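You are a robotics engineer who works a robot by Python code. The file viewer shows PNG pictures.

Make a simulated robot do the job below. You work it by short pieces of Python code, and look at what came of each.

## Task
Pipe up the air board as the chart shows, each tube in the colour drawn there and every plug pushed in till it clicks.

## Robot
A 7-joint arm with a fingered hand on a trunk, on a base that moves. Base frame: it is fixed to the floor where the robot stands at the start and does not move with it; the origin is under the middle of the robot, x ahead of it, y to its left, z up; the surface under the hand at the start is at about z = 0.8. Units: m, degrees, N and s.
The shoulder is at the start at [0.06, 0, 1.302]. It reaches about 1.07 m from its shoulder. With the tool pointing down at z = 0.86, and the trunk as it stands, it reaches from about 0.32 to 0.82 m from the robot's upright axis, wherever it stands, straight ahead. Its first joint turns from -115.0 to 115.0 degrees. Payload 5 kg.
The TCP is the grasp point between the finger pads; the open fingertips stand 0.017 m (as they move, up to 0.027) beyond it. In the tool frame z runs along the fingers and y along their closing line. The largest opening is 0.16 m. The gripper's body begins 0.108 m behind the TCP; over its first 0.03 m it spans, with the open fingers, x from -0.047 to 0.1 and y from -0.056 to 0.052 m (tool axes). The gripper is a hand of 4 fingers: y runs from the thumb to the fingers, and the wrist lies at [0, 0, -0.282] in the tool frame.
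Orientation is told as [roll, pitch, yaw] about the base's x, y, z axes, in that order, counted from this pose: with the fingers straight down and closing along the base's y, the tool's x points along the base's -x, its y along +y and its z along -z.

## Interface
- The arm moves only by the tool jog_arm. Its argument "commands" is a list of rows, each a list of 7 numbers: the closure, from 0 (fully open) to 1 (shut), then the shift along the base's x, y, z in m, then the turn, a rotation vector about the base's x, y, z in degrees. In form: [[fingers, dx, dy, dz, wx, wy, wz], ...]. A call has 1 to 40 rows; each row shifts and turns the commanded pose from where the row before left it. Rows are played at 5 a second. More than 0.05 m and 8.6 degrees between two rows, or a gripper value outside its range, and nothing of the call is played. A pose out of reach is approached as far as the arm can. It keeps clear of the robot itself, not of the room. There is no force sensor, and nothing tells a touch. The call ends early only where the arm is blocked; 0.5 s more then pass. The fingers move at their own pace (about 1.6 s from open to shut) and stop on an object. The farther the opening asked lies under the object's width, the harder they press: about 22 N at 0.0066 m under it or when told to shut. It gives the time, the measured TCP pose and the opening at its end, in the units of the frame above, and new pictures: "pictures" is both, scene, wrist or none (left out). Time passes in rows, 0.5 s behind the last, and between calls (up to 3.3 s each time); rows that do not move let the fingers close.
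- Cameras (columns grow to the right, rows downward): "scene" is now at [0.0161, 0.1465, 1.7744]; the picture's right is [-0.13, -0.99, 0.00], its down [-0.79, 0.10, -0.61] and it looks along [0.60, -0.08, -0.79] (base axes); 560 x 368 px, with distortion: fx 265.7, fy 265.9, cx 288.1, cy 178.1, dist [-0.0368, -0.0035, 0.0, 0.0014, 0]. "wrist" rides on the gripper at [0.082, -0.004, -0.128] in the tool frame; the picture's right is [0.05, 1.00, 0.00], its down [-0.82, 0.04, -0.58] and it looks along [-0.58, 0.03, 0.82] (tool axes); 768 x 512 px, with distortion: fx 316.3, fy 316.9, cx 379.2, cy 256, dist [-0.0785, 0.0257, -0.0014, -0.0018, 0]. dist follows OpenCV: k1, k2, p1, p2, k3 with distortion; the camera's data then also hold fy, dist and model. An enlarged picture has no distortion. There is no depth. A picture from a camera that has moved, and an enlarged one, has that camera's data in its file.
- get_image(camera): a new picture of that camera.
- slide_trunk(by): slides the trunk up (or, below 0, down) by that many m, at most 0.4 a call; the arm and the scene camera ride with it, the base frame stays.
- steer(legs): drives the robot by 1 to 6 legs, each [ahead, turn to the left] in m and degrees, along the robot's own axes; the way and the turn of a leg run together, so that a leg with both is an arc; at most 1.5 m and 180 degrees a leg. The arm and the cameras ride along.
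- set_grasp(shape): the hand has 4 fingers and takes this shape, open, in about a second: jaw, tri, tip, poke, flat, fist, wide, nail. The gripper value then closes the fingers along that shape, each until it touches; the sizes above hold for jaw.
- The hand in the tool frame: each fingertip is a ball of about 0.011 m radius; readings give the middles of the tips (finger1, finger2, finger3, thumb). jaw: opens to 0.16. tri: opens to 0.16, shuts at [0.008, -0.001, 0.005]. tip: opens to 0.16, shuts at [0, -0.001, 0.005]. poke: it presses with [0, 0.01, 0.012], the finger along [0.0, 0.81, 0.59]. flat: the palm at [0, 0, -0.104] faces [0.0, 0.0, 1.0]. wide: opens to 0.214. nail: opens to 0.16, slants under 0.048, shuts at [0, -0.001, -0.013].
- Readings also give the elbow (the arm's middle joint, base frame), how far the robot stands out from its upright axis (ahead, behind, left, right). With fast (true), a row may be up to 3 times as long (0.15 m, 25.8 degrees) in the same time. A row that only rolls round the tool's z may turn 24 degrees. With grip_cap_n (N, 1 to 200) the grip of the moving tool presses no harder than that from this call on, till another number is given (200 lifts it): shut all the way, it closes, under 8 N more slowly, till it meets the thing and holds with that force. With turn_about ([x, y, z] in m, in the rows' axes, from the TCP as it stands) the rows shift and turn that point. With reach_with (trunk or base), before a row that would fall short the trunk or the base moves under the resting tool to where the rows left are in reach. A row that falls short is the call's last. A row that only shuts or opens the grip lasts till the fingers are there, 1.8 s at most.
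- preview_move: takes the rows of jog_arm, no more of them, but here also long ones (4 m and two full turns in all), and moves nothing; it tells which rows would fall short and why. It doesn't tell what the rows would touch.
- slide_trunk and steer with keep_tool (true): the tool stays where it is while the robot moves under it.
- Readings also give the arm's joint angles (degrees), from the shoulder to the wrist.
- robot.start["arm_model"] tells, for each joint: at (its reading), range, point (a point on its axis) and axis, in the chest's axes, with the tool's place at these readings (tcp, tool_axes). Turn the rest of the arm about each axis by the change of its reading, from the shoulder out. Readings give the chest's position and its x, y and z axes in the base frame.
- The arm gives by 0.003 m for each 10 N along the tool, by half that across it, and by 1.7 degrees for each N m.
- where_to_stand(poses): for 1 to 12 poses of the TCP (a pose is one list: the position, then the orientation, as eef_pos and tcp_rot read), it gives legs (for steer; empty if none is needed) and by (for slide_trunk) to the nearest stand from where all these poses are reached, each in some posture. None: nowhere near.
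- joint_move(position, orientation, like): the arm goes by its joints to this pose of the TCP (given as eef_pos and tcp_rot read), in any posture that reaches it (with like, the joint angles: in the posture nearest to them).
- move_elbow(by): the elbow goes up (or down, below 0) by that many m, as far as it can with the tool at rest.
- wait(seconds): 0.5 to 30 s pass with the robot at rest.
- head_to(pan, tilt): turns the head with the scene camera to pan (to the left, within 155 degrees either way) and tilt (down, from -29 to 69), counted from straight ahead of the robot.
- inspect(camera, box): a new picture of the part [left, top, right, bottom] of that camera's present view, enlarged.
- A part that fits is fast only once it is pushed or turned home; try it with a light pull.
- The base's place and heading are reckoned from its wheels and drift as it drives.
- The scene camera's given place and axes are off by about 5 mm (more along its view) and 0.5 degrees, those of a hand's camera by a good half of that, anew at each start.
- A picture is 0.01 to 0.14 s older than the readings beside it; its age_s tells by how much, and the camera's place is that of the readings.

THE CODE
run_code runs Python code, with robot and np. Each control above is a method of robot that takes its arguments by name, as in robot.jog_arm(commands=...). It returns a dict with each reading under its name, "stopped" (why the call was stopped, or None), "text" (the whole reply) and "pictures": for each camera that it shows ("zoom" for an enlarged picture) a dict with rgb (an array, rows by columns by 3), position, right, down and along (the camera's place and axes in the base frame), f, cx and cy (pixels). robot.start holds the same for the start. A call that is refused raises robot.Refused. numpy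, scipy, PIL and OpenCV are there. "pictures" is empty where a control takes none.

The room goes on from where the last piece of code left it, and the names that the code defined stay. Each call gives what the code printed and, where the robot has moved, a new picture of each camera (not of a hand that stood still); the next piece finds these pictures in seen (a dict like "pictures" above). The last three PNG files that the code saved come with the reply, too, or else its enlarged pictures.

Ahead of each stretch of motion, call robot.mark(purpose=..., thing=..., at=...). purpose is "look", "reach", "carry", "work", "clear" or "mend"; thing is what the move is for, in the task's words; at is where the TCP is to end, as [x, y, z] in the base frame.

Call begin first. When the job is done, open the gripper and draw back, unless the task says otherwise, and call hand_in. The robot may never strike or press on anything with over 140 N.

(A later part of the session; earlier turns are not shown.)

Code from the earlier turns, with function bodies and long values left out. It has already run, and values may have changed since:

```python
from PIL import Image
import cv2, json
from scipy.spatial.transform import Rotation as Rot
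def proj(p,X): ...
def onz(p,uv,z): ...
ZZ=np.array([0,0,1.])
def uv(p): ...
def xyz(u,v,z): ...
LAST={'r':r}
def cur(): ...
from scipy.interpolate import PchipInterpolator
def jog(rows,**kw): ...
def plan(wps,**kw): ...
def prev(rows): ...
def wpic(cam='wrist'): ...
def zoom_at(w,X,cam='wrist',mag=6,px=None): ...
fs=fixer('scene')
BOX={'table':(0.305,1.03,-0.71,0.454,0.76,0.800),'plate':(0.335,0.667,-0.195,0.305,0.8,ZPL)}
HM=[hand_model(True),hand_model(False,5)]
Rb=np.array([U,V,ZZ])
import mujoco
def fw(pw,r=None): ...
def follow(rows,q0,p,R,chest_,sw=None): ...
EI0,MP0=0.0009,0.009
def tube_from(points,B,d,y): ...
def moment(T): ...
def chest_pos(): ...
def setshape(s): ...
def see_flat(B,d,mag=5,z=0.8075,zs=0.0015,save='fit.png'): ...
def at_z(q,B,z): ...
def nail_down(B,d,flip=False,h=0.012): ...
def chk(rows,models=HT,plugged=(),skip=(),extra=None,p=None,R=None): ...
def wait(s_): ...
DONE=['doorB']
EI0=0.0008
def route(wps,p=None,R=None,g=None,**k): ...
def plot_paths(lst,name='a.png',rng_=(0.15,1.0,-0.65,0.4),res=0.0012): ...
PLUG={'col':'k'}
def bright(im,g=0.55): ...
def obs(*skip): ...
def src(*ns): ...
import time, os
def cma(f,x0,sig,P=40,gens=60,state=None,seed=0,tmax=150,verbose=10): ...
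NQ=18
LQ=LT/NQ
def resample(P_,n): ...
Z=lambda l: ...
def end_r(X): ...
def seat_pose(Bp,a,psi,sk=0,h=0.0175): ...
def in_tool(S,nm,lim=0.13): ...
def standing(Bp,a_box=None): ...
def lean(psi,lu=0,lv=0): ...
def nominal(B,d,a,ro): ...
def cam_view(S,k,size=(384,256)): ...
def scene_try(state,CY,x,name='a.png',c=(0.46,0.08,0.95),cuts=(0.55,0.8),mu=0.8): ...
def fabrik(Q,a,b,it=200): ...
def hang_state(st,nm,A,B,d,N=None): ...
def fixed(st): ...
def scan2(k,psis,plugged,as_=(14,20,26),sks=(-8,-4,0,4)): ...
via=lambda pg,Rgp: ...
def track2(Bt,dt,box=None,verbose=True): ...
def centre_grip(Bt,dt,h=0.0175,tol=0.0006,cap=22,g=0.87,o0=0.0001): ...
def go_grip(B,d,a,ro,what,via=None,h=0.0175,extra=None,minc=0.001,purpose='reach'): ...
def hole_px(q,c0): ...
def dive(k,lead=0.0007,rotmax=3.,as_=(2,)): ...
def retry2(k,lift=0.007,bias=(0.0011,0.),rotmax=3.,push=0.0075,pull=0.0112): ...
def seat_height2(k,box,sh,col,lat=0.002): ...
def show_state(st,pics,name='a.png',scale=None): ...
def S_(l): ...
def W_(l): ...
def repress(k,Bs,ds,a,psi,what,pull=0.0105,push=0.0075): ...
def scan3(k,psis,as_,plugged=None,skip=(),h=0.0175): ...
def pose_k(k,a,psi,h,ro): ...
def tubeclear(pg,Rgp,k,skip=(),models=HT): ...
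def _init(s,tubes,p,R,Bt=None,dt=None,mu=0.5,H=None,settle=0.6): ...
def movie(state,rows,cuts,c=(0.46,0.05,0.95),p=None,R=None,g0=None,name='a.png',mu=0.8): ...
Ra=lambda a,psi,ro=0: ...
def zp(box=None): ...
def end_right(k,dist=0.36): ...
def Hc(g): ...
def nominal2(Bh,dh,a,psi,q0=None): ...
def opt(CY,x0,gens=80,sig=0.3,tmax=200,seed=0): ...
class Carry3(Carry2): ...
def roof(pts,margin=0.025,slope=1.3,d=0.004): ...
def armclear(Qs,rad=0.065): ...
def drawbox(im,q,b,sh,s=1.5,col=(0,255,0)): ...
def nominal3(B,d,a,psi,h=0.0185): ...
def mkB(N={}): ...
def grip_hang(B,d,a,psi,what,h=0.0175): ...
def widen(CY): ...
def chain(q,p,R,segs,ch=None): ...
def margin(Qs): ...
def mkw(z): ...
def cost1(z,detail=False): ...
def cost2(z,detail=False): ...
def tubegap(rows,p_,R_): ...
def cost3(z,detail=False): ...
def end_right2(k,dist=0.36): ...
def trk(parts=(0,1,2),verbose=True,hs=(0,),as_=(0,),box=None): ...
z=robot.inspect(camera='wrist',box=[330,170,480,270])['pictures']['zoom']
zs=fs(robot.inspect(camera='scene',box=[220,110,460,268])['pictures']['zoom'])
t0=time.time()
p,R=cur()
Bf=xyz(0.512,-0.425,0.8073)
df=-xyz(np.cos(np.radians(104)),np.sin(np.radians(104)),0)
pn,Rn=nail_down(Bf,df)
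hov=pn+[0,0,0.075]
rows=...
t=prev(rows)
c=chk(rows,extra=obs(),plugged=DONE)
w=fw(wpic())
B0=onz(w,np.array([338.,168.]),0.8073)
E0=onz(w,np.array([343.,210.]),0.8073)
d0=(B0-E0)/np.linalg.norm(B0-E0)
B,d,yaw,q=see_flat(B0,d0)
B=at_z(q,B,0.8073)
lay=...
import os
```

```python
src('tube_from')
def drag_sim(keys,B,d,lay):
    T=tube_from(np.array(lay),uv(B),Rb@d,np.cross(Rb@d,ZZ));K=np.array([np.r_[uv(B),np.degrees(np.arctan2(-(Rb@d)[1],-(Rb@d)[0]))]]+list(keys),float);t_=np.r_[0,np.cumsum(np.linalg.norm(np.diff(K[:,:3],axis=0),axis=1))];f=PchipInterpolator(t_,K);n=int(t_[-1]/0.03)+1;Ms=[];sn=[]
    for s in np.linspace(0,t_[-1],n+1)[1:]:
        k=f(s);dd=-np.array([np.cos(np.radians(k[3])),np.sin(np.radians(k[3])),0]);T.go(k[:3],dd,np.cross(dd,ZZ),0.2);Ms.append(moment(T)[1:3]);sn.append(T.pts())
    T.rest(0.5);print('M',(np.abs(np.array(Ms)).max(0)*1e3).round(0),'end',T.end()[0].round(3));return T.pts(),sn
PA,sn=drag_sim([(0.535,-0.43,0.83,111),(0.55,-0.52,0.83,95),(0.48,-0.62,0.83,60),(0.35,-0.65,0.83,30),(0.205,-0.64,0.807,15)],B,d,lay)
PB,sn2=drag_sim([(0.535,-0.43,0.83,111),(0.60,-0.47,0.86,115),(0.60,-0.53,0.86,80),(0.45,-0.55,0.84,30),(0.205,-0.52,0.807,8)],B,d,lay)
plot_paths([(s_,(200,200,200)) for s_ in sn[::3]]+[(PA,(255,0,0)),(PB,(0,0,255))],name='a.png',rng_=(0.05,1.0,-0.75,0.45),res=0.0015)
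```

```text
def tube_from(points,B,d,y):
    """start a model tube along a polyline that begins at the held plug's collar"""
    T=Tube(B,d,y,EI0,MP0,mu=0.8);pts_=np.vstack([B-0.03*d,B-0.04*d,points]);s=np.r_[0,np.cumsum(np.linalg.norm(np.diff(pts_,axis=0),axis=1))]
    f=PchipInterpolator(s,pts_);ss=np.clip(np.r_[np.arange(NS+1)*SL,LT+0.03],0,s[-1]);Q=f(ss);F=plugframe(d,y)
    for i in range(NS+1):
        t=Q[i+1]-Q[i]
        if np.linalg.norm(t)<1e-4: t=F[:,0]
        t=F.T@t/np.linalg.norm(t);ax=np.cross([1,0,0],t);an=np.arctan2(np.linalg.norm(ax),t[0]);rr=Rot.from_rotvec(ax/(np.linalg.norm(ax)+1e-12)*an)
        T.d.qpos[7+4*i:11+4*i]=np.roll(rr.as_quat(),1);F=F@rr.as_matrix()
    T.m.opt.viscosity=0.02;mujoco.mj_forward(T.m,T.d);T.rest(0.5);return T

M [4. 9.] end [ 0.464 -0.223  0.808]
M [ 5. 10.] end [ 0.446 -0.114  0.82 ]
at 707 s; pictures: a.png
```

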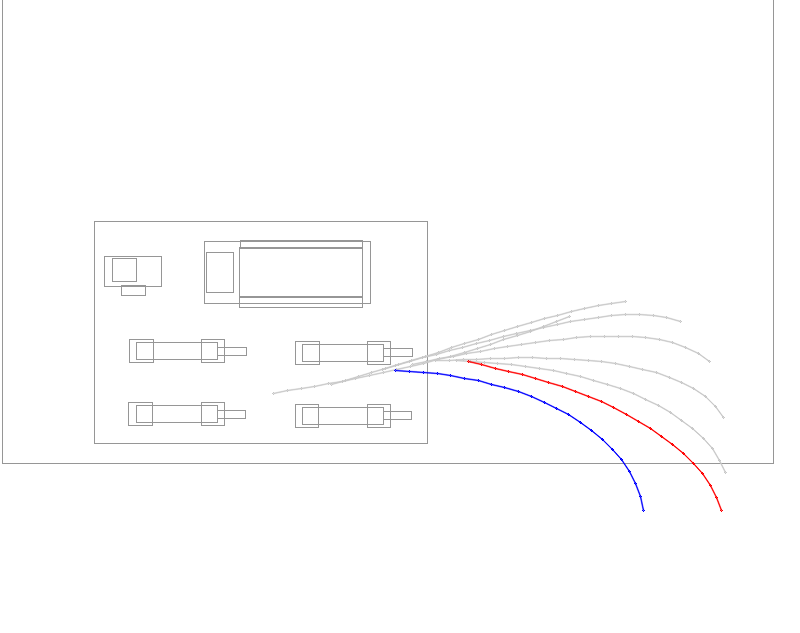

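```python
class Free:
    """a loose tube, held at one of its links by a pinch that may hinge about y"""
    def __init__(s,pts,i_hold=None,mu=0.8,EI=None,extra=''):
        EI=EI or EI0;k=EI/LQ;F=lambda v:' '.join('%.6f'%x for x in v);w=extra
        for b in BOX.values(): w+='<geom type="box" pos="%s" size="%s" contype="1" conaffinity="0"/>'%(F([(b[0]+b[1])/2,(b[2]+b[3])/2,(b[4]+b[5])/2]),F([(b[1]-b[0])/2,(b[3]-b[2])/2,(b[5]-b[4])/2]))
        Q=resample(pts,NQ);t0=(Q[1]-Q[0])/np.linalg.norm(Q[1]-Q[0]);q0=np.zeros(4);mujoco.mju_quatZ2Vec(q0,t0);G='contype="0" conaffinity="1"'
        w+='<body name="r" pos="%s" quat="%s"><freejoint/><geom type="capsule" fromto="0 0 -0.013 0 0 -0.024" size="0.007" mass="%g" %s/><geom type="capsule" fromto="0 0 -0.03 0 0 -0.04" size="0.003" mass="1e-5" %s/>'%(F(Q[0]),F(q0),MP0,G,G)
        for i in range(NQ): w+='<body name="t%d" pos="0 0 %f"><joint type="ball" stiffness="%g" damping="%g" armature="4e-6"/><geom type="capsule" fromto="0 0 0 0 0 %f" size="0.003" mass="%g" %s/>'%(i,LQ if i else 0,k*(1 if i else 2),k*0.04,LQ,0.03*LQ,G)+('<site name="a" pos="0 0 %f"/><site name="b" pos="0 0 %f"/>'%(LQ/2,LQ/2) if i==i_hold else '')
        w+='<body name="t%d" pos="0 0 %f"><joint type="ball" stiffness="%g" damping="%g" armature="4e-6"/><geom type="capsule" fromto="0 0 0.013 0 0 0.024" size="0.007" mass="%g" %s/><geom type="capsule" fromto="0 0 0.03 0 0 0.04" size="0.003" mass="1e-5" %s/>'%(NQ,LQ,2*k,k*0.04,MP0,G,G)+'</body>'*(NQ+2)
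        w+='<body name="m" mocap="true"><site name="ma"/><site name="mb"/></body>'
        s.m=mujoco.MjModel.from_xml_string('<mujoco><option timestep="0.002" integrator="implicitfast" viscosity="0.03"/><default><geom friction="%f" solref="0.005 1" solimp="0.99 0.999 0.001"/></default><worldbody>%s</worldbody><equality><connect site1="a" site2="ma" solref="0.01 1" active="false"/><connect site1="b" site2="mb" solref="0.01 1" active="false"/></equality></mujoco>'%(mu,w));s.d=mujoco.MjData(s.m)
        Fr=Rot.from_quat(np.roll(q0,-1)).as_matrix();Q=np.vstack([Q,2*Q[-1]-Q[-2]])
        for i in range(NQ+1):
            t_=Fr.T@(Q[i+1]-Q[i]);t_/=np.linalg.norm(t_);ax=np.cross(ZZ,t_);rr=Rot.from_rotvec(ax/(np.linalg.norm(ax)+1e-12)*np.arctan2(np.linalg.norm(ax),t_[2]));s.d.qpos[7+4*i:11+4*i]=np.roll(rr.as_quat(),1);Fr=Fr@rr.as_matrix()
        s.i=i_hold;s.rest(0.3)
    def rest(s,T): mujoco.mj_step(s.m,s.d,int(T/0.002))
    def pts(s): i=s.m.body('t0').id;P=s.d.xpos[i:i+NQ+1].copy();return np.vstack([P[0]-0.03*s.d.body('r').xmat.reshape(3,3)[:,2],P,P[-1]+0.03*s.d.body('t%d'%NQ).xmat.reshape(3,3)[:,2]])
    def grab(s,psi):
        b=s.d.body('t%d'%s.i);Rm=b.xmat.reshape(3,3);c=b.xpos+Rm[:,2]*LQ/2;y=np.array([-np.sin(np.radians(psi)),np.cos(np.radians(psi)),0])
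        for n,sg in(('a',1),('b',-1)): s.m.site(n).pos[:]=[0,0,LQ/2]+sg*0.01*Rm.T@y;s.m.site('m'+n).pos[:]=[0,sg*0.01,0];s.m.site_sameframe[s.m.site(n).id]=0;s.m.site_sameframe[s.m.site('m'+n).id]=0
        s.d.mocap_pos[0]=c;s.set(c,psi);s.d.eq_active[:]=1;s.k=np.r_[c,psi];return c
    def set(s,c,psi): s.d.mocap_pos[0]=c;s.d.mocap_quat[0]=[np.cos(np.radians(psi)/2),0,0,np.sin(np.radians(psi)/2)]
    def path(s,keys,speed=0.17):
        K=np.array([s.k]+list(keys),float);D=np.diff(K,axis=0);t_=np.r_[0,np.cumsum(np.maximum(np.linalg.norm(D[:,:3],axis=1)/speed,abs(D[:,3])/38))];f=PchipInterpolator(t_,K);sn=[]
        for j,t in enumerate(np.arange(0.01,t_[-1],0.01)):
            k=f(t);s.set(k[:3],k[3]);mujoco.mj_step(s.m,s.d,5)
            if j%50==0: sn.append(s.pts())
        s.k=K[-1];return sn
def views(Ps,name='a.png'):
    im=np.full((760,1150,3),255,np.uint8);r_=0.0011
    for f_ in(lambda X:(int(330-(X[1]+0.3)/r_),int(650-(X[0]-0.2)/r_)),lambda X:(int(750+(X[0]-0.2)/0.0016),int(500-(X[2]-0.8)/0.0016))):
        for b in BOX.values(): cv2.rectangle(im,f_(np.array(b[0::2],float)),f_(np.array(b[1::2],float)),(190,190,190),1)
        for P,c in Ps: cv2.polylines(im,[np.array([f_(X) for X in P],np.int32)],False,c,2 if c[0]!=c[2] else 1)
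    Image.fromarray(im).save(name)
tube=np.vstack([uv(B-0.03*d),lay]);kp='<geom type="capsule" fromto="0.468 -0.258 0.807 0.488 -0.258 0.807" size="0.007" contype="1" conaffinity="0"/>'
keys=[(0.475,-0.27,0.90,104),(0.54,-0.40,1.02,90),(0.60,-0.46,1.07,45),(0.58,-0.47,1.05,5),(0.46,-0.45,0.99,-5),(0.40,-0.44,0.93,-8),(0.40,-0.44,0.817,-8)]
Ps=[]
for EI,mu,c in((EI0,0.8,(255,0,0)),(EI0*0.7,1.0,(0,0,255))):
    T=Free(tube,6,mu,EI,kp);print(T.grab(104).round(3));sn=T.path(keys);T.rest(0.5);P1=T.pts();T.d.eq_active[:]=0;T.rest(2);P2=T.pts();print(P2[[0,1,6,12,-1]].round(3))
    Ps+=[(s_,(170,170,170)) for s_ in sn]*(mu==0.8)+[(P2,c)]
views(Ps)
```

```text
[ 0.464 -0.237  0.817]
[[ 0.347 -0.466  0.808]
 [ 0.371 -0.484  0.806]
 [ 0.481 -0.547  0.803]
 [ 0.622 -0.508  0.803]
 [ 0.69  -0.315  0.808]]
[ 0.463 -0.237  0.817]
[[ 0.358 -0.47   0.808]
 [ 0.373 -0.496  0.806]
 [ 0.458 -0.587  0.803]
 [ 0.588 -0.537  0.803]
 [ 0.614 -0.332  0.808]]
at 707 s; pictures: a.png
```

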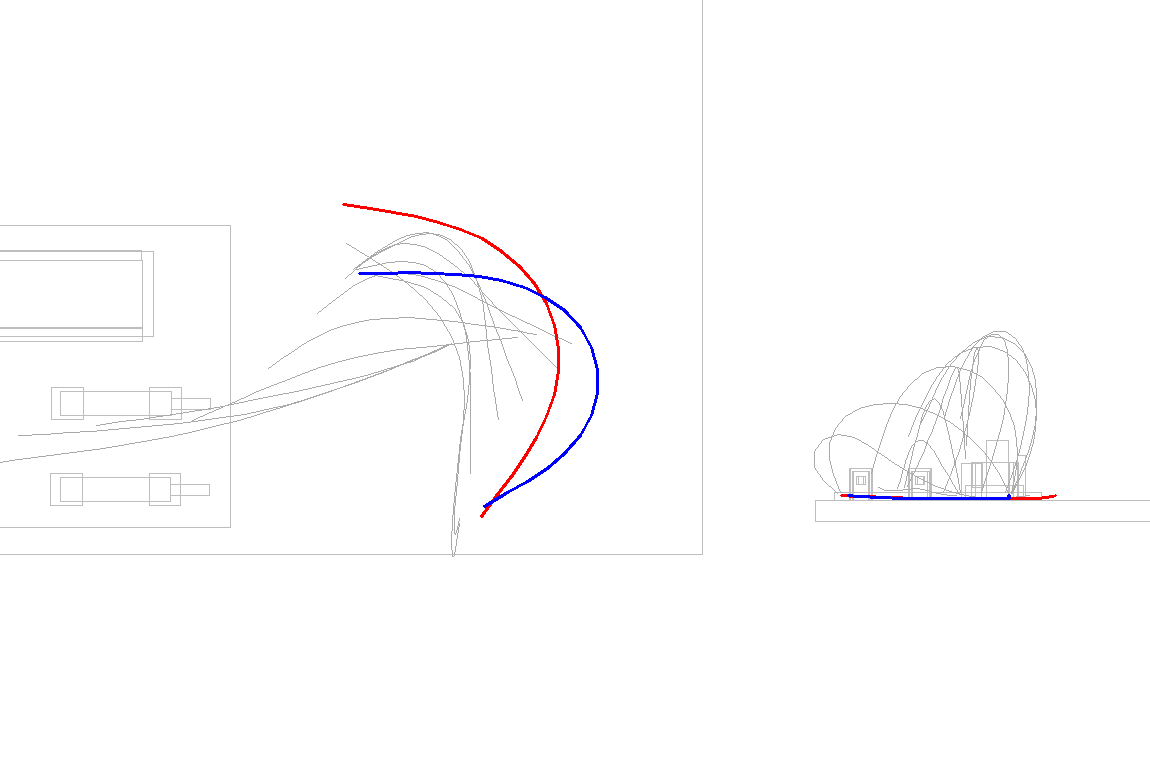

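```python
def lay_eval(z,show=False,cases=((1,0.8),(0.7,1.0))):
    keys=[(0.47,-0.26,0.88,104)]+[tuple(z[4*j:4*j+4]) for j in range(4)]+[(z[16],z[17],0.817,z[18])];c=0;Ps=[]
    for k in keys: c+=max(np.hypot(np.hypot(k[0]+0.02,k[1]-0.02),k[2]+0.282-1.207)-0.755,0)*300+max(0.84-k[2],0)*300*(k[2]!=0.817)
    for (e,mu),col in zip(cases,((255,0,0),(0,0,255),(0,160,0),(255,140,0))):
        T=Free(tube,6,mu,EI0*e,kp);T.grab(104);sn=T.path(keys);T.rest(0.4);T.d.eq_active[:]=0;T.rest(1.0);P=T.pts()
        if not np.isfinite(P).all(): return 99
        hd=np.degrees(np.arctan2(P[4,1]-P[0,1],P[4,0]-P[0,0]));c+=((P[0,0]-0.222)/0.02)**2+((P[0,2]-0.745)/0.03)**2+(max(abs(hd+5)-12,0)/6)**2+(max(abs(P[-1,1]+0.5)-0.08,0)/0.03)**2+(max(0.64-P[-1,0],0)/0.02)**2+(max(abs(P[0,1]+0.45)-0.07,0)/0.03)**2
        Ps+=[(s_,(170,170,170)) for s_ in sn]*(e==1)+[(P,col)]
        if show: print(P[[0,1,6,12,-1]].round(3).tolist(),round(hd))
    c+=np.linalg.norm(np.diff(np.array(keys)[:,:3],axis=0),axis=1).sum()*2
    if show: views(Ps)
    return c
z0=np.array([0.50,-0.36,1.08,85, 0.52,-0.47,1.14,20, 0.47,-0.48,1.06,-8, 0.37,-0.46,0.96,-10, 0.40,-0.46,-10.]);sg=np.array([.04,.04,.04,15]*4+[.02,.03,8])
t0=time.time();print(lay_eval(z0,True),time.time()-t0)
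Sx=cma(lambda X:np.array([lay_eval(z) for z in X]),z0,sg*0.7,P=14,gens=40,tmax=220,verbose=5);zl=Sx['best'][1];print(zl.round(3));print(lay_eval(zl,True,((1,0.8),(0.7,1.0),(0.85,0.6),(1.2,1.0))))
```

```text
[[0.226, -0.443, 0.743], [0.248, -0.446, 0.763], [0.36, -0.462, 0.815], [0.511, -0.482, 0.805], [0.719, -0.486, 0.808]] -8
[[0.253, -0.497, 0.628], [0.256, -0.499, 0.658], [0.286, -0.507, 0.781], [0.423, -0.497, 0.824], [0.629, -0.478, 0.807]] -31
26.253498844992553 8.2028329372406
[  0.47   -0.383   1.087  82.78    0.538  -0.463   1.118   3.55    0.417  -0.514   1.045   4.376   0.39   -0.467   0.954 -23.68    0.412  -0.504  -8.727]
[[0.236, -0.45, 0.761], [0.26, -0.458, 0.778], [0.375, -0.492, 0.813], [0.526, -0.517, 0.804], [0.73, -0.483, 0.808]] -17
[[0.247, -0.486, 0.715], [0.26, -0.491, 0.741], [0.345, -0.53, 0.821], [0.491, -0.564, 0.808], [0.661, -0.454, 0.808]] -23
[[0.237, -0.463, 0.753], [0.259, -0.468, 0.772], [0.373, -0.492, 0.816], [0.525, -0.501, 0.804], [0.72, -0.431, 0.808]] -12
[[0.236, -0.443, 0.766], [0.26, -0.452, 0.781], [0.376, -0.491, 0.812], [0.526, -0.516, 0.804], [0.728, -0.468, 0.808]] -19
9.953606003259875
at 707 s; pictures: a.png
```

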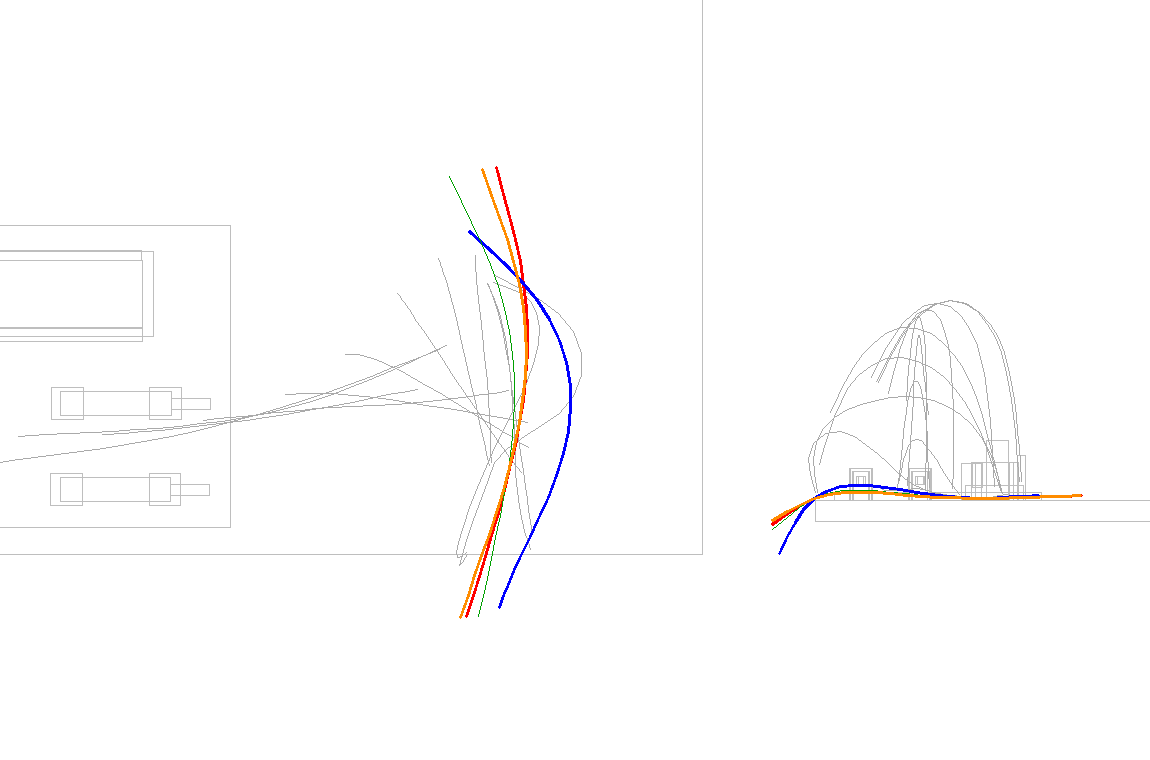

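```python
def lay_try(keys,ih,cases=((1,0.8),(0.7,1.0),(0.85,0.6))):
    Ps=[]
    for (e,mu),col in zip(cases,((255,0,0),(0,0,255),(0,160,0),(255,140,0))):
        T=Free(tube,ih,mu,EI0*e,kp);T.m.opt.iterations=15;T.m.opt.jacobian=1;c=T.grab(106);sn=T.path(keys);T.rest(0.4);P1=T.pts();T.d.eq_active[:]=0;T.rest(1.0);P=T.pts();hd=np.degrees(np.arctan2(P[4,1]-P[0,1],P[4,0]-P[0,0]))
        print(c.round(3),P1[0].round(3),P[[0,6,12,-1]].round(3).tolist(),round(hd));Ps+=[(s_,(170,170,170)) for s_ in sn]*(e==1)+[(P,col)]
    views(Ps)
t0=time.time()
keys=[(0.485,-0.31,0.88,106),(0.54,-0.40,1.07,85),(0.64,-0.45,1.16,25),(0.63,-0.47,1.12,-3),(0.50,-0.47,1.02,-8),(0.39,-0.46,0.90,-8),(0.357,-0.455,0.817,-8)]
lay_try(keys,4);print(time.time()-t0)
```

```text
[ 0.479 -0.286  0.815] [ 0.315 -0.453  0.81 ] [[0.25, -0.433, 0.779], [0.385, -0.503, 0.81], [0.535, -0.52, 0.803], [0.701, -0.4, 0.808]] -29
[ 0.479 -0.286  0.815] [ 0.329 -0.454  0.806] [[0.332, -0.468, 0.808], [0.436, -0.584, 0.803], [0.58, -0.579, 0.803], [0.673, -0.397, 0.808]] -53
[ 0.479 -0.286  0.815] [ 0.235 -0.442  0.748] [[0.232, -0.453, 0.74], [0.363, -0.46, 0.818], [0.515, -0.455, 0.805], [0.714, -0.396, 0.808]] -3
9.698868751525879
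at 707 s; pictures: a.png
```

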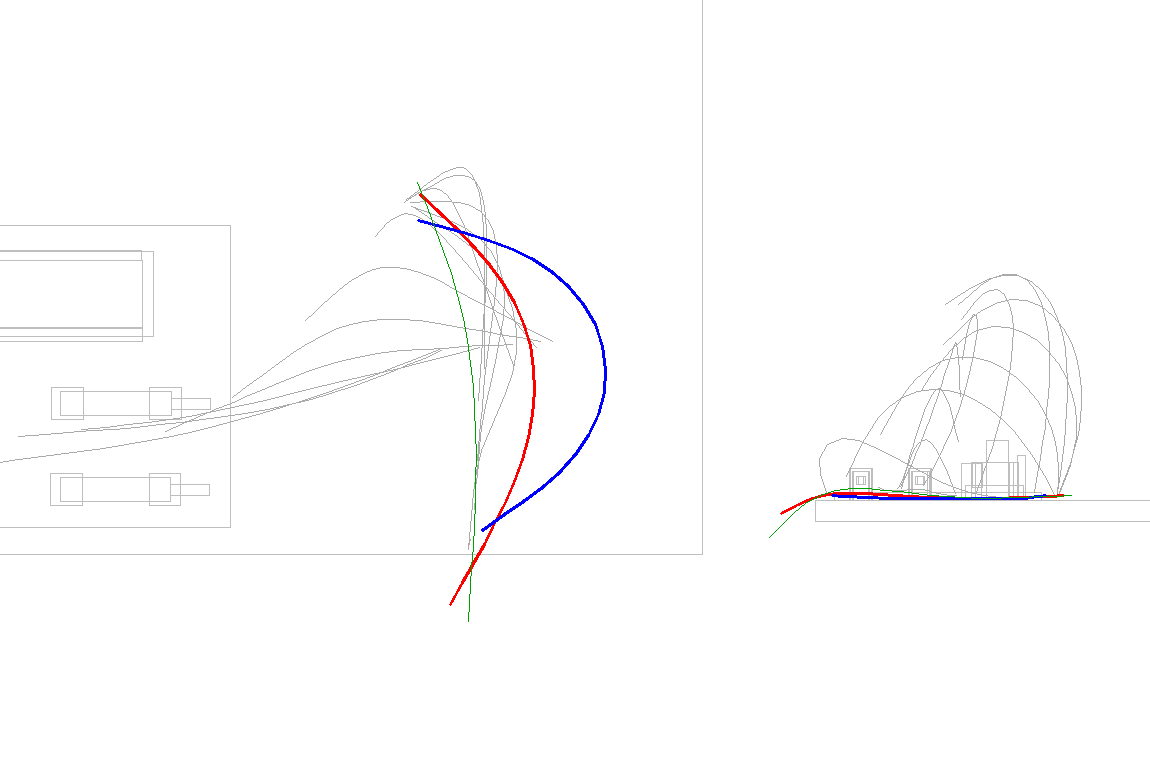

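```python
keys=[(0.485,-0.31,0.88,106),(0.54,-0.41,1.07,85),(0.63,-0.48,1.17,25),(0.62,-0.50,1.14,-3),(0.49,-0.48,1.06,-8),(0.37,-0.46,0.965,-8),(0.345,-0.455,0.89,-8),(0.358,-0.455,0.817,-8)]
lay_try(keys,4,cases=((1,0.8),(0.7,1.0),(0.85,0.6),(1.25,1.0)))
```

```text
[ 0.479 -0.286  0.815] [ 0.232 -0.444  0.752] [[0.232, -0.436, 0.751], [0.367, -0.469, 0.816], [0.518, -0.491, 0.805], [0.723, -0.462, 0.808]] -14
[ 0.479 -0.286  0.815] [ 0.238 -0.444  0.745] [[0.242, -0.441, 0.718], [0.344, -0.49, 0.819], [0.489, -0.533, 0.807], [0.687, -0.479, 0.808]] -26
[ 0.479 -0.286  0.815] [ 0.235 -0.444  0.749] [[0.234, -0.441, 0.747], [0.368, -0.465, 0.816], [0.519, -0.483, 0.804], [0.726, -0.46, 0.808]] -10
[ 0.479 -0.286  0.816] [ 0.229 -0.444  0.755] [[0.227, -0.439, 0.759], [0.37, -0.463, 0.814], [0.521, -0.481, 0.804], [0.73, -0.475, 0.808]] -10
at 707 s; pictures: a.png
```

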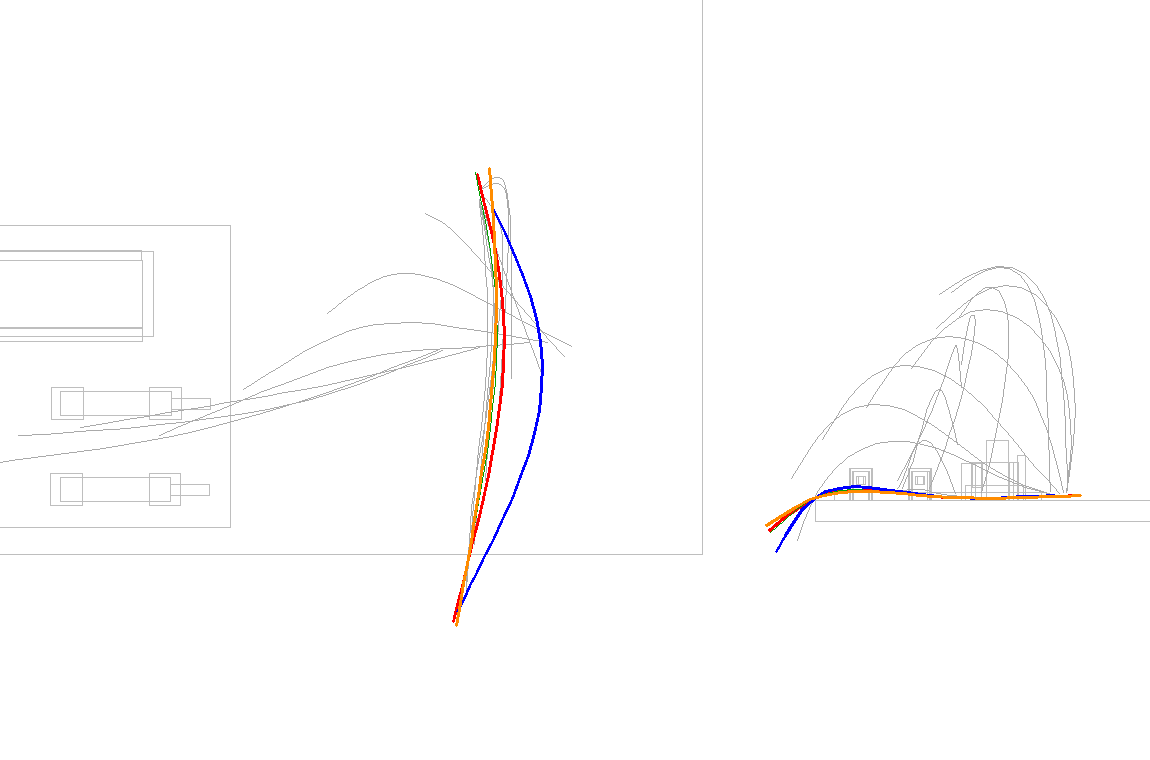

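```python
Pt=xyz(0.480,-0.287,0.812);dt_=-xyz(np.cos(np.radians(108)),np.sin(np.radians(108)),0);pn,Rn=nail_down(Pt,dt_,False,h=0)
robot.mark(purpose='mend',thing='pinch the dropped blue tube near its plug, to lay it straight over the front edge',at=list(map(float,pn)))
setshape('nail');rows=[[0.85]+r_[1:] for r_ in route([(pn+xyz(0.005,-0.02,0.06),Rn,0.85),(pn+[0,0,0.035],Rn,0.85)],step=0.018)];t=prev(rows);c=chk(rows,models=HM,extra=obs(),plugged=DONE)
if 'every row' in t and c>0.005:
    r=jog(rows,grip_cap_n=12)
    if r['opening']>0.03: wait(0.5)
    w=fw(wpic());q=fw(zoom_at(w,Pt,mag=4));im=bright(q['rgb'],0.7).copy()
    for s_ in(-0.02,-0.01,0,0.01,0.02): cv2.circle(im,tuple(proj(q,Pt+s_*dt_).astype(int)),3,(255,0,0) if s_==0 else (0,255,0),-1)
    Image.fromarray(im).save('a.png')
```

```text
9 rows: every row is in reach
fingertips at the last pose, as now bent (base frame): [[0.465, -0.225, 0.848], [0.476, -0.18, 0.826], [0.43, -0.177, 0.848], [0.621, -0.074, 0.828]]
58 58 56 54 51 47 40 26 18 ('f1', 'table')
t 710.5 stop None uvz [ 0.4817 -0.2892  0.8329] rot [0.2, 0.1, 126.1] open 0.0386 q [-3.7, 53.6, -22.0, 95.2, -139.4, -43.0, -58.9] chest [-0.0756, 0.0001, 1.2072]
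at 711 s; pictures: scene, wrist, a.png
```

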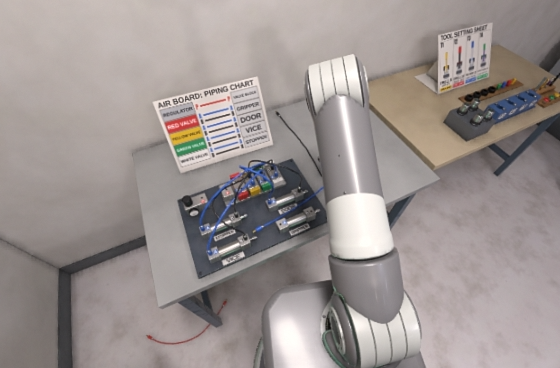

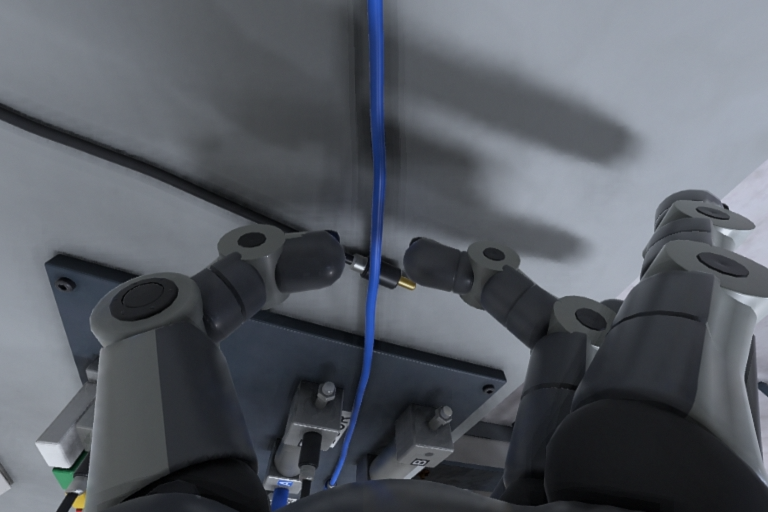

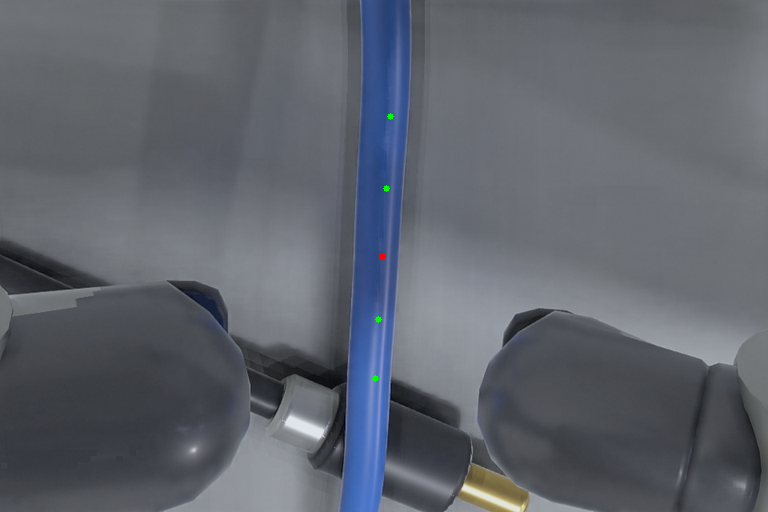

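```python
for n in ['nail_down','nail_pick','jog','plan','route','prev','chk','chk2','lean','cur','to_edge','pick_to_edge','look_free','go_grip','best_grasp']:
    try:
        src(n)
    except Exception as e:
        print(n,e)
print(cur())
print(Pt,dt_,pn)
```

```text
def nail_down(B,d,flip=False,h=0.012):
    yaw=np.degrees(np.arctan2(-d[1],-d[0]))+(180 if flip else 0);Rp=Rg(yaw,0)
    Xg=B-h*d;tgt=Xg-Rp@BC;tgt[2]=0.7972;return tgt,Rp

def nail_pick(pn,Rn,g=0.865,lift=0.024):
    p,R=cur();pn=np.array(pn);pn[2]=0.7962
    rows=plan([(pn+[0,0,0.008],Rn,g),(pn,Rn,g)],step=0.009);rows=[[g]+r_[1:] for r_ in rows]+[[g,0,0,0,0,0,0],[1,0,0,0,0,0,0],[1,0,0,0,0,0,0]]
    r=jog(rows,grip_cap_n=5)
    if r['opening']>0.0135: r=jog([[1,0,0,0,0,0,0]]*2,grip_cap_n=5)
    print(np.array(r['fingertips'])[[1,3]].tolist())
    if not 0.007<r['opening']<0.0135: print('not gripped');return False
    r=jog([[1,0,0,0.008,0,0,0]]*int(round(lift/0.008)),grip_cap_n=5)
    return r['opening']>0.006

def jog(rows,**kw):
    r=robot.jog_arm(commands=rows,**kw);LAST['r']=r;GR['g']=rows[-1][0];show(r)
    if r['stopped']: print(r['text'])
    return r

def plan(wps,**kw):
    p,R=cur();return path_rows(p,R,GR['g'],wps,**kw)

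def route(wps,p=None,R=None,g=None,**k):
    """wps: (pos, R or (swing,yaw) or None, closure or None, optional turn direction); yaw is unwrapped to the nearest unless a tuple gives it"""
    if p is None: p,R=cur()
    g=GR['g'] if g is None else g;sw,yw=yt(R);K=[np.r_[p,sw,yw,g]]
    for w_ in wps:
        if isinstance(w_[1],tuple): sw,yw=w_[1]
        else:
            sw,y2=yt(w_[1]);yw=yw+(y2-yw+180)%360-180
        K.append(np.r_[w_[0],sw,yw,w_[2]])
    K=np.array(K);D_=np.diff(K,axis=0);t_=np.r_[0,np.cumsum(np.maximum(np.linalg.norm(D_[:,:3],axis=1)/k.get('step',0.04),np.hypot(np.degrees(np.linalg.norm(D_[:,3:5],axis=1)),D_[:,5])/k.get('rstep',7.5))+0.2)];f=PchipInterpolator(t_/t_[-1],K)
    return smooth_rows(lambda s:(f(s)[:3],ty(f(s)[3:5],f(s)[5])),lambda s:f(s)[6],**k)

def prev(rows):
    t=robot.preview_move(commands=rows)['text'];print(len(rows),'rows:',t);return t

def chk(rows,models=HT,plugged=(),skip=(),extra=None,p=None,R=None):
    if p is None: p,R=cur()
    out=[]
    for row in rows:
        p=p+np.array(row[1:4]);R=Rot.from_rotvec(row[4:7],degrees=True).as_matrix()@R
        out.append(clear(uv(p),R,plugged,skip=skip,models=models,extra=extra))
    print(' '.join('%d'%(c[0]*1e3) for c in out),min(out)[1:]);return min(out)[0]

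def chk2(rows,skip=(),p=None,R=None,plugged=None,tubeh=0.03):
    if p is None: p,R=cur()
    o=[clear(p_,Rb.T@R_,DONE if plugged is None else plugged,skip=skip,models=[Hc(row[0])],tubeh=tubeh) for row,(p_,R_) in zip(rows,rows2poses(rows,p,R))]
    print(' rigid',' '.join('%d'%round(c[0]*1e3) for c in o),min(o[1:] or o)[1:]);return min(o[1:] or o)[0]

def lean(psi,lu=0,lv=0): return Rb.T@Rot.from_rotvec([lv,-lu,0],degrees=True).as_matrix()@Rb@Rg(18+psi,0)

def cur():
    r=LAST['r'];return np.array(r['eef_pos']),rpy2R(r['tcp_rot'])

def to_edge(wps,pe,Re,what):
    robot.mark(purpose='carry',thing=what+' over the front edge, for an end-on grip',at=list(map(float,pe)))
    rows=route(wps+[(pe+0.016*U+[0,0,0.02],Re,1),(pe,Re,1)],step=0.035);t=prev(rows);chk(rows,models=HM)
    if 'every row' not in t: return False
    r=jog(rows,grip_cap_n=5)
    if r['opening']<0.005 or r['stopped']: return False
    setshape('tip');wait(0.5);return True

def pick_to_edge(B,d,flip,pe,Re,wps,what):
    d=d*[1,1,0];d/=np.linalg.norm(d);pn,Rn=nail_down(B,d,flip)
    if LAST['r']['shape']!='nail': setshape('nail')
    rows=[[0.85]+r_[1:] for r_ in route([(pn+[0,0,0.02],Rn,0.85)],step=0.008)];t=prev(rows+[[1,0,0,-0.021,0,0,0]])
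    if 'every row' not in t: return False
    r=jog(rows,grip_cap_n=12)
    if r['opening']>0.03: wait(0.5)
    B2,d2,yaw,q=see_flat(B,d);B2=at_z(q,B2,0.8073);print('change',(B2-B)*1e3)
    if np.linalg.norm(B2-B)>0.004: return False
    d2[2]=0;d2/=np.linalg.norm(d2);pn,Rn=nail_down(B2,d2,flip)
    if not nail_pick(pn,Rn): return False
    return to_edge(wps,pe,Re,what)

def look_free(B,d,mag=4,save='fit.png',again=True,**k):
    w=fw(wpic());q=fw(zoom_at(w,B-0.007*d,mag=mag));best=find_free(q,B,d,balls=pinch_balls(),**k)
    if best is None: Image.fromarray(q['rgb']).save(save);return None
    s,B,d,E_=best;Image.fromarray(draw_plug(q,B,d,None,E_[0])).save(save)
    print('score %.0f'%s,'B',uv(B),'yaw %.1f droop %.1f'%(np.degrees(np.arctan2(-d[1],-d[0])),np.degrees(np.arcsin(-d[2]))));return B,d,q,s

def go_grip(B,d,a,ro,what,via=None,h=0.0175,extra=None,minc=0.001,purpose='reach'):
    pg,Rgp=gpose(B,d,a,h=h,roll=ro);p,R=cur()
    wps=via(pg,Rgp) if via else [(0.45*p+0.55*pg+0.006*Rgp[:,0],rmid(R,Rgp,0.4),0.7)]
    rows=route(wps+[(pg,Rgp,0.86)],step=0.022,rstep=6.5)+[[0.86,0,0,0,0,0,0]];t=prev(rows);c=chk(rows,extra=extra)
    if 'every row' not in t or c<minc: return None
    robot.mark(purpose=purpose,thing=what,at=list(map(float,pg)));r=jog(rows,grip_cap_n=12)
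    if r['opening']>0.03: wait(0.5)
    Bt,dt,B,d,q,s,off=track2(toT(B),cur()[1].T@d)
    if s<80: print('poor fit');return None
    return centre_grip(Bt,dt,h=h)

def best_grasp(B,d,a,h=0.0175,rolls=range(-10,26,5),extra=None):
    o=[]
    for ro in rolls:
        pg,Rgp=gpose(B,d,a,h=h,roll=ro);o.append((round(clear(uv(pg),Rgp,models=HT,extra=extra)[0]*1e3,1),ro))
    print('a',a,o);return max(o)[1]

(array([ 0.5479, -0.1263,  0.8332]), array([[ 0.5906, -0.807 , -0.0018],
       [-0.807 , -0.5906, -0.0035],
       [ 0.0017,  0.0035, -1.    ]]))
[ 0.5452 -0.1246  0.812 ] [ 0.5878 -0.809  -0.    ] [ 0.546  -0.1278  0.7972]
at 711 s; pictures: none, as the robot has not moved
```

```python
w=wpic();Image.fromarray(w['rgb']).save('w.png')
s=robot.get_image(camera='scene')['pictures']['scene']
z=robot.inspect(camera='scene',box=[200,100,460,280])['pictures']['zoom'];Image.fromarray(z['rgb']).save('s.png')
print(LAST['r']['text'])
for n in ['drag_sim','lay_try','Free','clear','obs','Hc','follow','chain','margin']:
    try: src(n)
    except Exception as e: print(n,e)
```

```text
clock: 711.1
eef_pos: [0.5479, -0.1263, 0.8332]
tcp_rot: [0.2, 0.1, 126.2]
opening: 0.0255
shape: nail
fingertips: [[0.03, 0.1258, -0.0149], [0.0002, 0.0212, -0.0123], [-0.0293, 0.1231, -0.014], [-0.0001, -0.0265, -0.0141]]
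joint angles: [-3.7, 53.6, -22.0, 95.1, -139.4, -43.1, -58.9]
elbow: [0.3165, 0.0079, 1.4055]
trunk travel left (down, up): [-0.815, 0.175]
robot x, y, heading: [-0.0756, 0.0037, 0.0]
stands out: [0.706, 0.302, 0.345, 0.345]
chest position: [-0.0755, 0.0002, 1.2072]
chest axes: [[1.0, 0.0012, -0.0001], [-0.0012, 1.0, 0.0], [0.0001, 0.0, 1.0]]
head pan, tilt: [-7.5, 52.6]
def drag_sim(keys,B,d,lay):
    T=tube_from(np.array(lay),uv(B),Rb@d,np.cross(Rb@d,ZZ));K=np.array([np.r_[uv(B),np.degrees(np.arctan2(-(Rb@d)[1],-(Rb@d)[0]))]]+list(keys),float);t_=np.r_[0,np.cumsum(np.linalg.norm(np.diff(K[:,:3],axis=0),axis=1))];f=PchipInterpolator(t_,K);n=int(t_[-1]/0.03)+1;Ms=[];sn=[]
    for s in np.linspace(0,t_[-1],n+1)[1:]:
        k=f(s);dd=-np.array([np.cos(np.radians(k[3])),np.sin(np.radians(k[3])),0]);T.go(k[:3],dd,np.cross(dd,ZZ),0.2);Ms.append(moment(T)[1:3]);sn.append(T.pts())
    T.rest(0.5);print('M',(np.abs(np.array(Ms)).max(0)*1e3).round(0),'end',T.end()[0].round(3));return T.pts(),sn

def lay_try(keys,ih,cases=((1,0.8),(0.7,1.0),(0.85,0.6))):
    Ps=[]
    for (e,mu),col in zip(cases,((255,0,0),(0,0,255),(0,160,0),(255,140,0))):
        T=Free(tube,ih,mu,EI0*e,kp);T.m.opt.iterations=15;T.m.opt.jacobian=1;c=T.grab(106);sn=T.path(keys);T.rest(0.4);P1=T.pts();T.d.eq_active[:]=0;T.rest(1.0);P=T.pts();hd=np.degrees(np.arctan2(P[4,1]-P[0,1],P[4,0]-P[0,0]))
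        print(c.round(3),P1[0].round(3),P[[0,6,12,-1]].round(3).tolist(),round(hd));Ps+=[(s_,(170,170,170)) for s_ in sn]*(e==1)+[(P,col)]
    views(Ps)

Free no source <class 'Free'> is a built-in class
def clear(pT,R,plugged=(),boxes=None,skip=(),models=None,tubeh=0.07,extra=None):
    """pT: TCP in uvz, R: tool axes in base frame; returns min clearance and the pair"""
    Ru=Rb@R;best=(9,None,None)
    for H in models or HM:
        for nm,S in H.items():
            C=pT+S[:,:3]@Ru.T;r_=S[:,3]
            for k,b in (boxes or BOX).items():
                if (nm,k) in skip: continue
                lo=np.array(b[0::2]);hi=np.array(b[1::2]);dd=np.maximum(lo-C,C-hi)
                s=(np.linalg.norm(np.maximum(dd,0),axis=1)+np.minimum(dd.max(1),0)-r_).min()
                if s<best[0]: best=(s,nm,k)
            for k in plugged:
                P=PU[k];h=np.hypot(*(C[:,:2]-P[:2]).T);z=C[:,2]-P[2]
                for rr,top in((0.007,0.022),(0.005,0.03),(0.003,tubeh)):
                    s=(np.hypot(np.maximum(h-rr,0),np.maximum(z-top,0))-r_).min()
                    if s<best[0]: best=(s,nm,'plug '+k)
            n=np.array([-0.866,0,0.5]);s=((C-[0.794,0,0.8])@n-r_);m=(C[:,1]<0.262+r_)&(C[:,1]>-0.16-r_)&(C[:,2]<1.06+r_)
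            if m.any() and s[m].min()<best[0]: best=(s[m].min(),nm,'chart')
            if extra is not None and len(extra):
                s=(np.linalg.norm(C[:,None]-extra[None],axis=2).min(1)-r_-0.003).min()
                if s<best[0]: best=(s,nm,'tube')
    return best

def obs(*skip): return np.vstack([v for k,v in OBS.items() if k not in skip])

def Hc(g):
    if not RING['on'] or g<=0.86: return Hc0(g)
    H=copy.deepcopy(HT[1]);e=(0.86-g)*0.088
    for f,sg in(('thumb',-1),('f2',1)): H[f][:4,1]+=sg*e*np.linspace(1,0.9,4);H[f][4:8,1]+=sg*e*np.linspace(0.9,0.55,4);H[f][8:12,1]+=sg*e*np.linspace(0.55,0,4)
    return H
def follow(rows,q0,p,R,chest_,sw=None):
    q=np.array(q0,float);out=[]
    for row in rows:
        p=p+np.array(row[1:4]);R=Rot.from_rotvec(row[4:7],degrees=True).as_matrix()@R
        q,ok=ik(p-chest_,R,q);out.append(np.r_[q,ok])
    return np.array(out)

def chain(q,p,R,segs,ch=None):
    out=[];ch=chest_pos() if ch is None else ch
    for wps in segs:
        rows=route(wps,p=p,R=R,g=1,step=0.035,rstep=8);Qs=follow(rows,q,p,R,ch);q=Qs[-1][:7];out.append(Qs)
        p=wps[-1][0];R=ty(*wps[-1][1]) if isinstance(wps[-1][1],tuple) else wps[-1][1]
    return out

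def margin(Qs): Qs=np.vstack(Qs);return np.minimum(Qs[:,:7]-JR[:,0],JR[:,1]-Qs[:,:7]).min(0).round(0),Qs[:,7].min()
at 711 s; pictures: w.png, s.png
```

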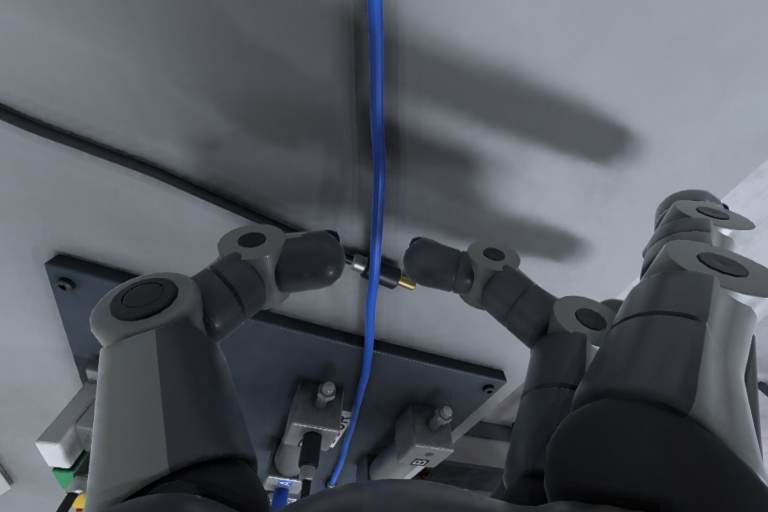

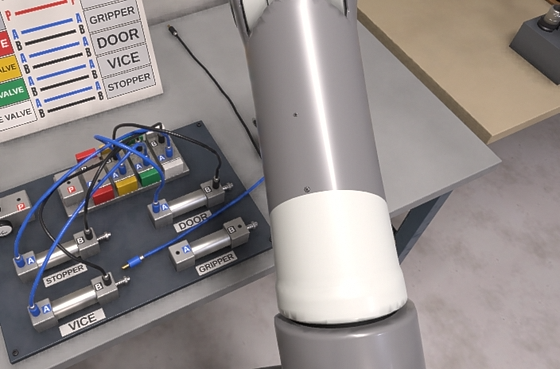

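```python
p,R=cur();pn2=pn.copy();pn2[2]=0.7962
off=np.array([0,0,-0.0158])
def kp_(u,v,z,psi,lu=0,lv=0):
    R_=lean(psi,lu,lv);return (xyz(u,v,z)-R_@off,R_,1)
print(uv(pn2))
keysL=[(0.485,-0.31,0.88,106,0,0),(0.54,-0.41,1.07,85,10,-8),(0.63,-0.48,1.17,25,22,-14),(0.62,-0.50,1.14,-3,20,-14),(0.49,-0.48,1.06,-8,8,-6),(0.37,-0.46,0.965,-8,0,0),(0.345,-0.455,0.89,-8,0,0),(0.358,-0.455,0.817,-8,0,0)]
wpsL=[kp_(*k) for k in keysL]
rows0=plan([(pn2+[0,0,0.008],Rn,0.865),(pn2,Rn,0.865)],step=0.009)
rowsL=route(wpsL,p=pn2,R=Rn,g=1,step=0.035)
print(len(rows0),len(rowsL))
t=robot.preview_move(commands=[[0.865]+list(pn2-p)+list(Rot.from_matrix(Rn@R.T).as_rotvec(degrees=True))]+rowsL)['text'];print(t)
Qs=follow(rowsL,LAST['r']['joint_angles'] if 'joint_angles' in LAST['r'] else LAST['r']['joint angles'],pn2,Rn,chest_pos());print(Qs[::3].round(0))
```

```text
[ 0.4798 -0.2902  0.7962]
6 35
every row is in reach
fingertips at the last pose, as now bent (base frame): [[0.43, -0.205, 0.815], [0.478, -0.302, 0.813], [0.49, -0.196, 0.814], [0.486, -0.348, 0.815]]
[[  -2.   56.  -21.   94. -139.  -42.  -60.    1.]
 [  -3.   48.  -26.   91. -139.  -53.  -51.    1.]
 [  -3.   44.  -30.   86. -138.  -58.  -42.    1.]
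 [  -2.   43.  -34.   77. -134.  -61.  -26.    1.]
 [  -1.   45.  -36.   67. -129.  -64.   -4.    1.]
 [   0.   48.  -38.   60. -124.  -66.   18.    1.]
 [   1.   50.  -40.   58. -121.  -67.   40.    1.]
 [   2.   53.  -42.   61. -120.  -68.   55.    1.]
 [   1.   49.  -43.   74. -121.  -70.   51.    1.]
 [   2.   49.  -43.   84. -123.  -69.   45.    1.]
 [   4.   52.  -42.   93. -122.  -60.   34.    1.]
 [   7.   61.  -36.   92. -118.  -51.   27.    1.]]
at 711 s; pictures: scene, wrist
```

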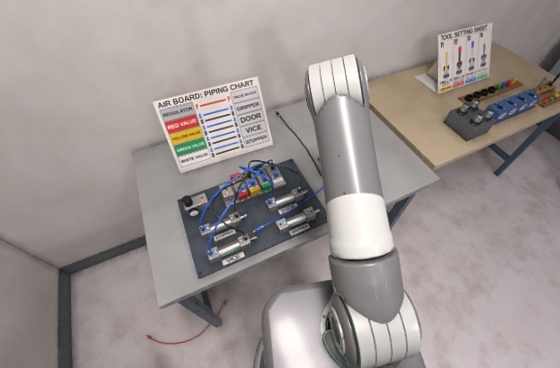

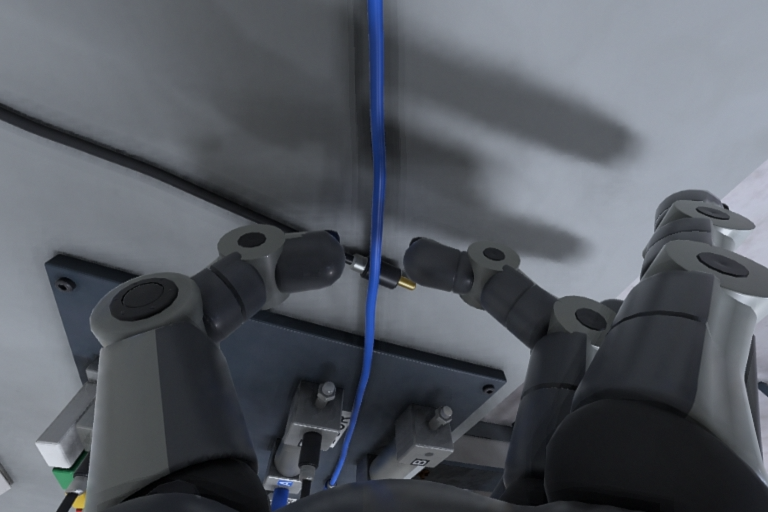

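```python
robot.mark(purpose='mend',thing='blue tube that slipped: pinch it near its free plug',at=list(map(float,pn2)))
rows=[[0.865]+r_[1:] for r_ in rows0]+[[0.865,0,0,0,0,0,0],[1,0,0,0,0,0,0],[1,0,0,0,0,0,0]]
r=jog(rows,grip_cap_n=8)
print(r['opening'],np.array(r['fingertips'])[[1,3]])
w=fw(wpic());q=zoom_at(w,pn2+[0,0,0.014],mag=4);Image.fromarray(q['rgb']).save('z.png')
```

```text
t 713.4 stop None uvz [ 0.4796 -0.2903  0.7986] rot [-0.3, -0.1, 126.0] open 0.0077 q [-1.5, 57.1, -19.6, 93.8, -139.3, -39.9, -61.0] chest [-0.0764, 0.001, 1.2059]
0.0077 [[ 0.0001  0.0116 -0.0122]
 [-0.0004 -0.0172 -0.0144]]
at 714 s; pictures: scene, wrist, z.png
```

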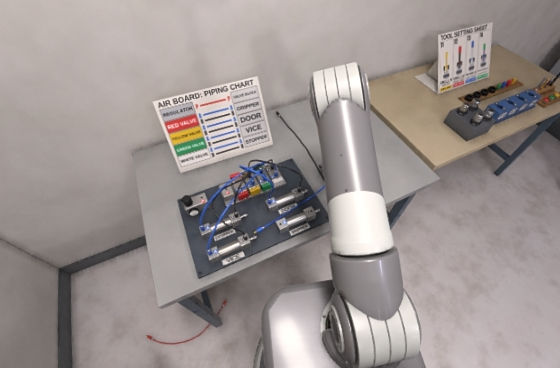

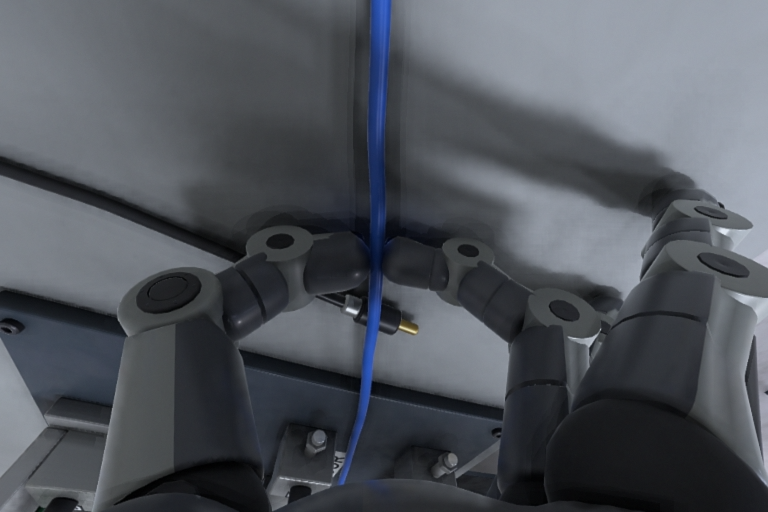

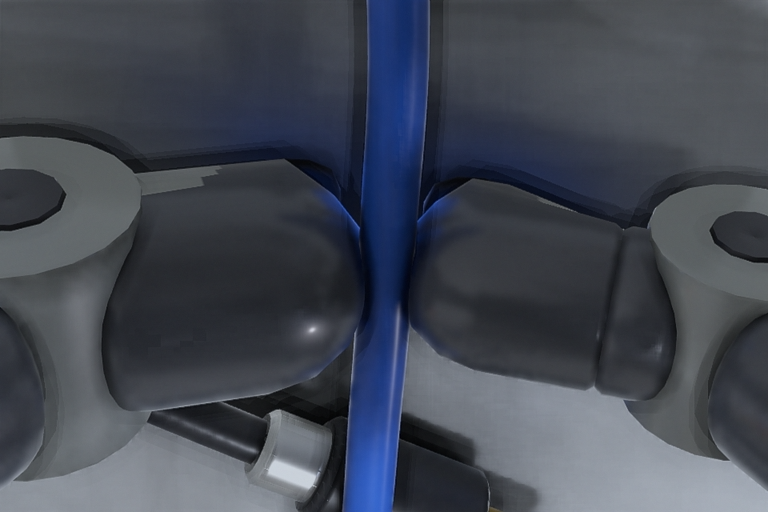

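```python
rowsL=route(wpsL,g=1,step=0.035);print(len(rowsL))
robot.mark(purpose='mend',thing='blue tube: lift it off the board and lay its plug over the front edge',at=list(map(float,wpsL[-1][0])))
r=jog(rowsL[:17],grip_cap_n=8)
z=robot.inspect(camera='scene',box=[230,60,460,260])['pictures']['zoom'];Image.fromarray(z['rgb']).save('s.png')
```

```text
35
t 718.3 stop None uvz [ 0.6376 -0.4819  1.1528] rot [-22.7, -12.7, 47.4] open 0.003 q [0.8, 49.5, -39.3, 58.0, -122.8, -66.7, 26.0] chest [-0.0746, 0.0006, 1.2054]
at 719 s; pictures: scene, wrist, s.png
```

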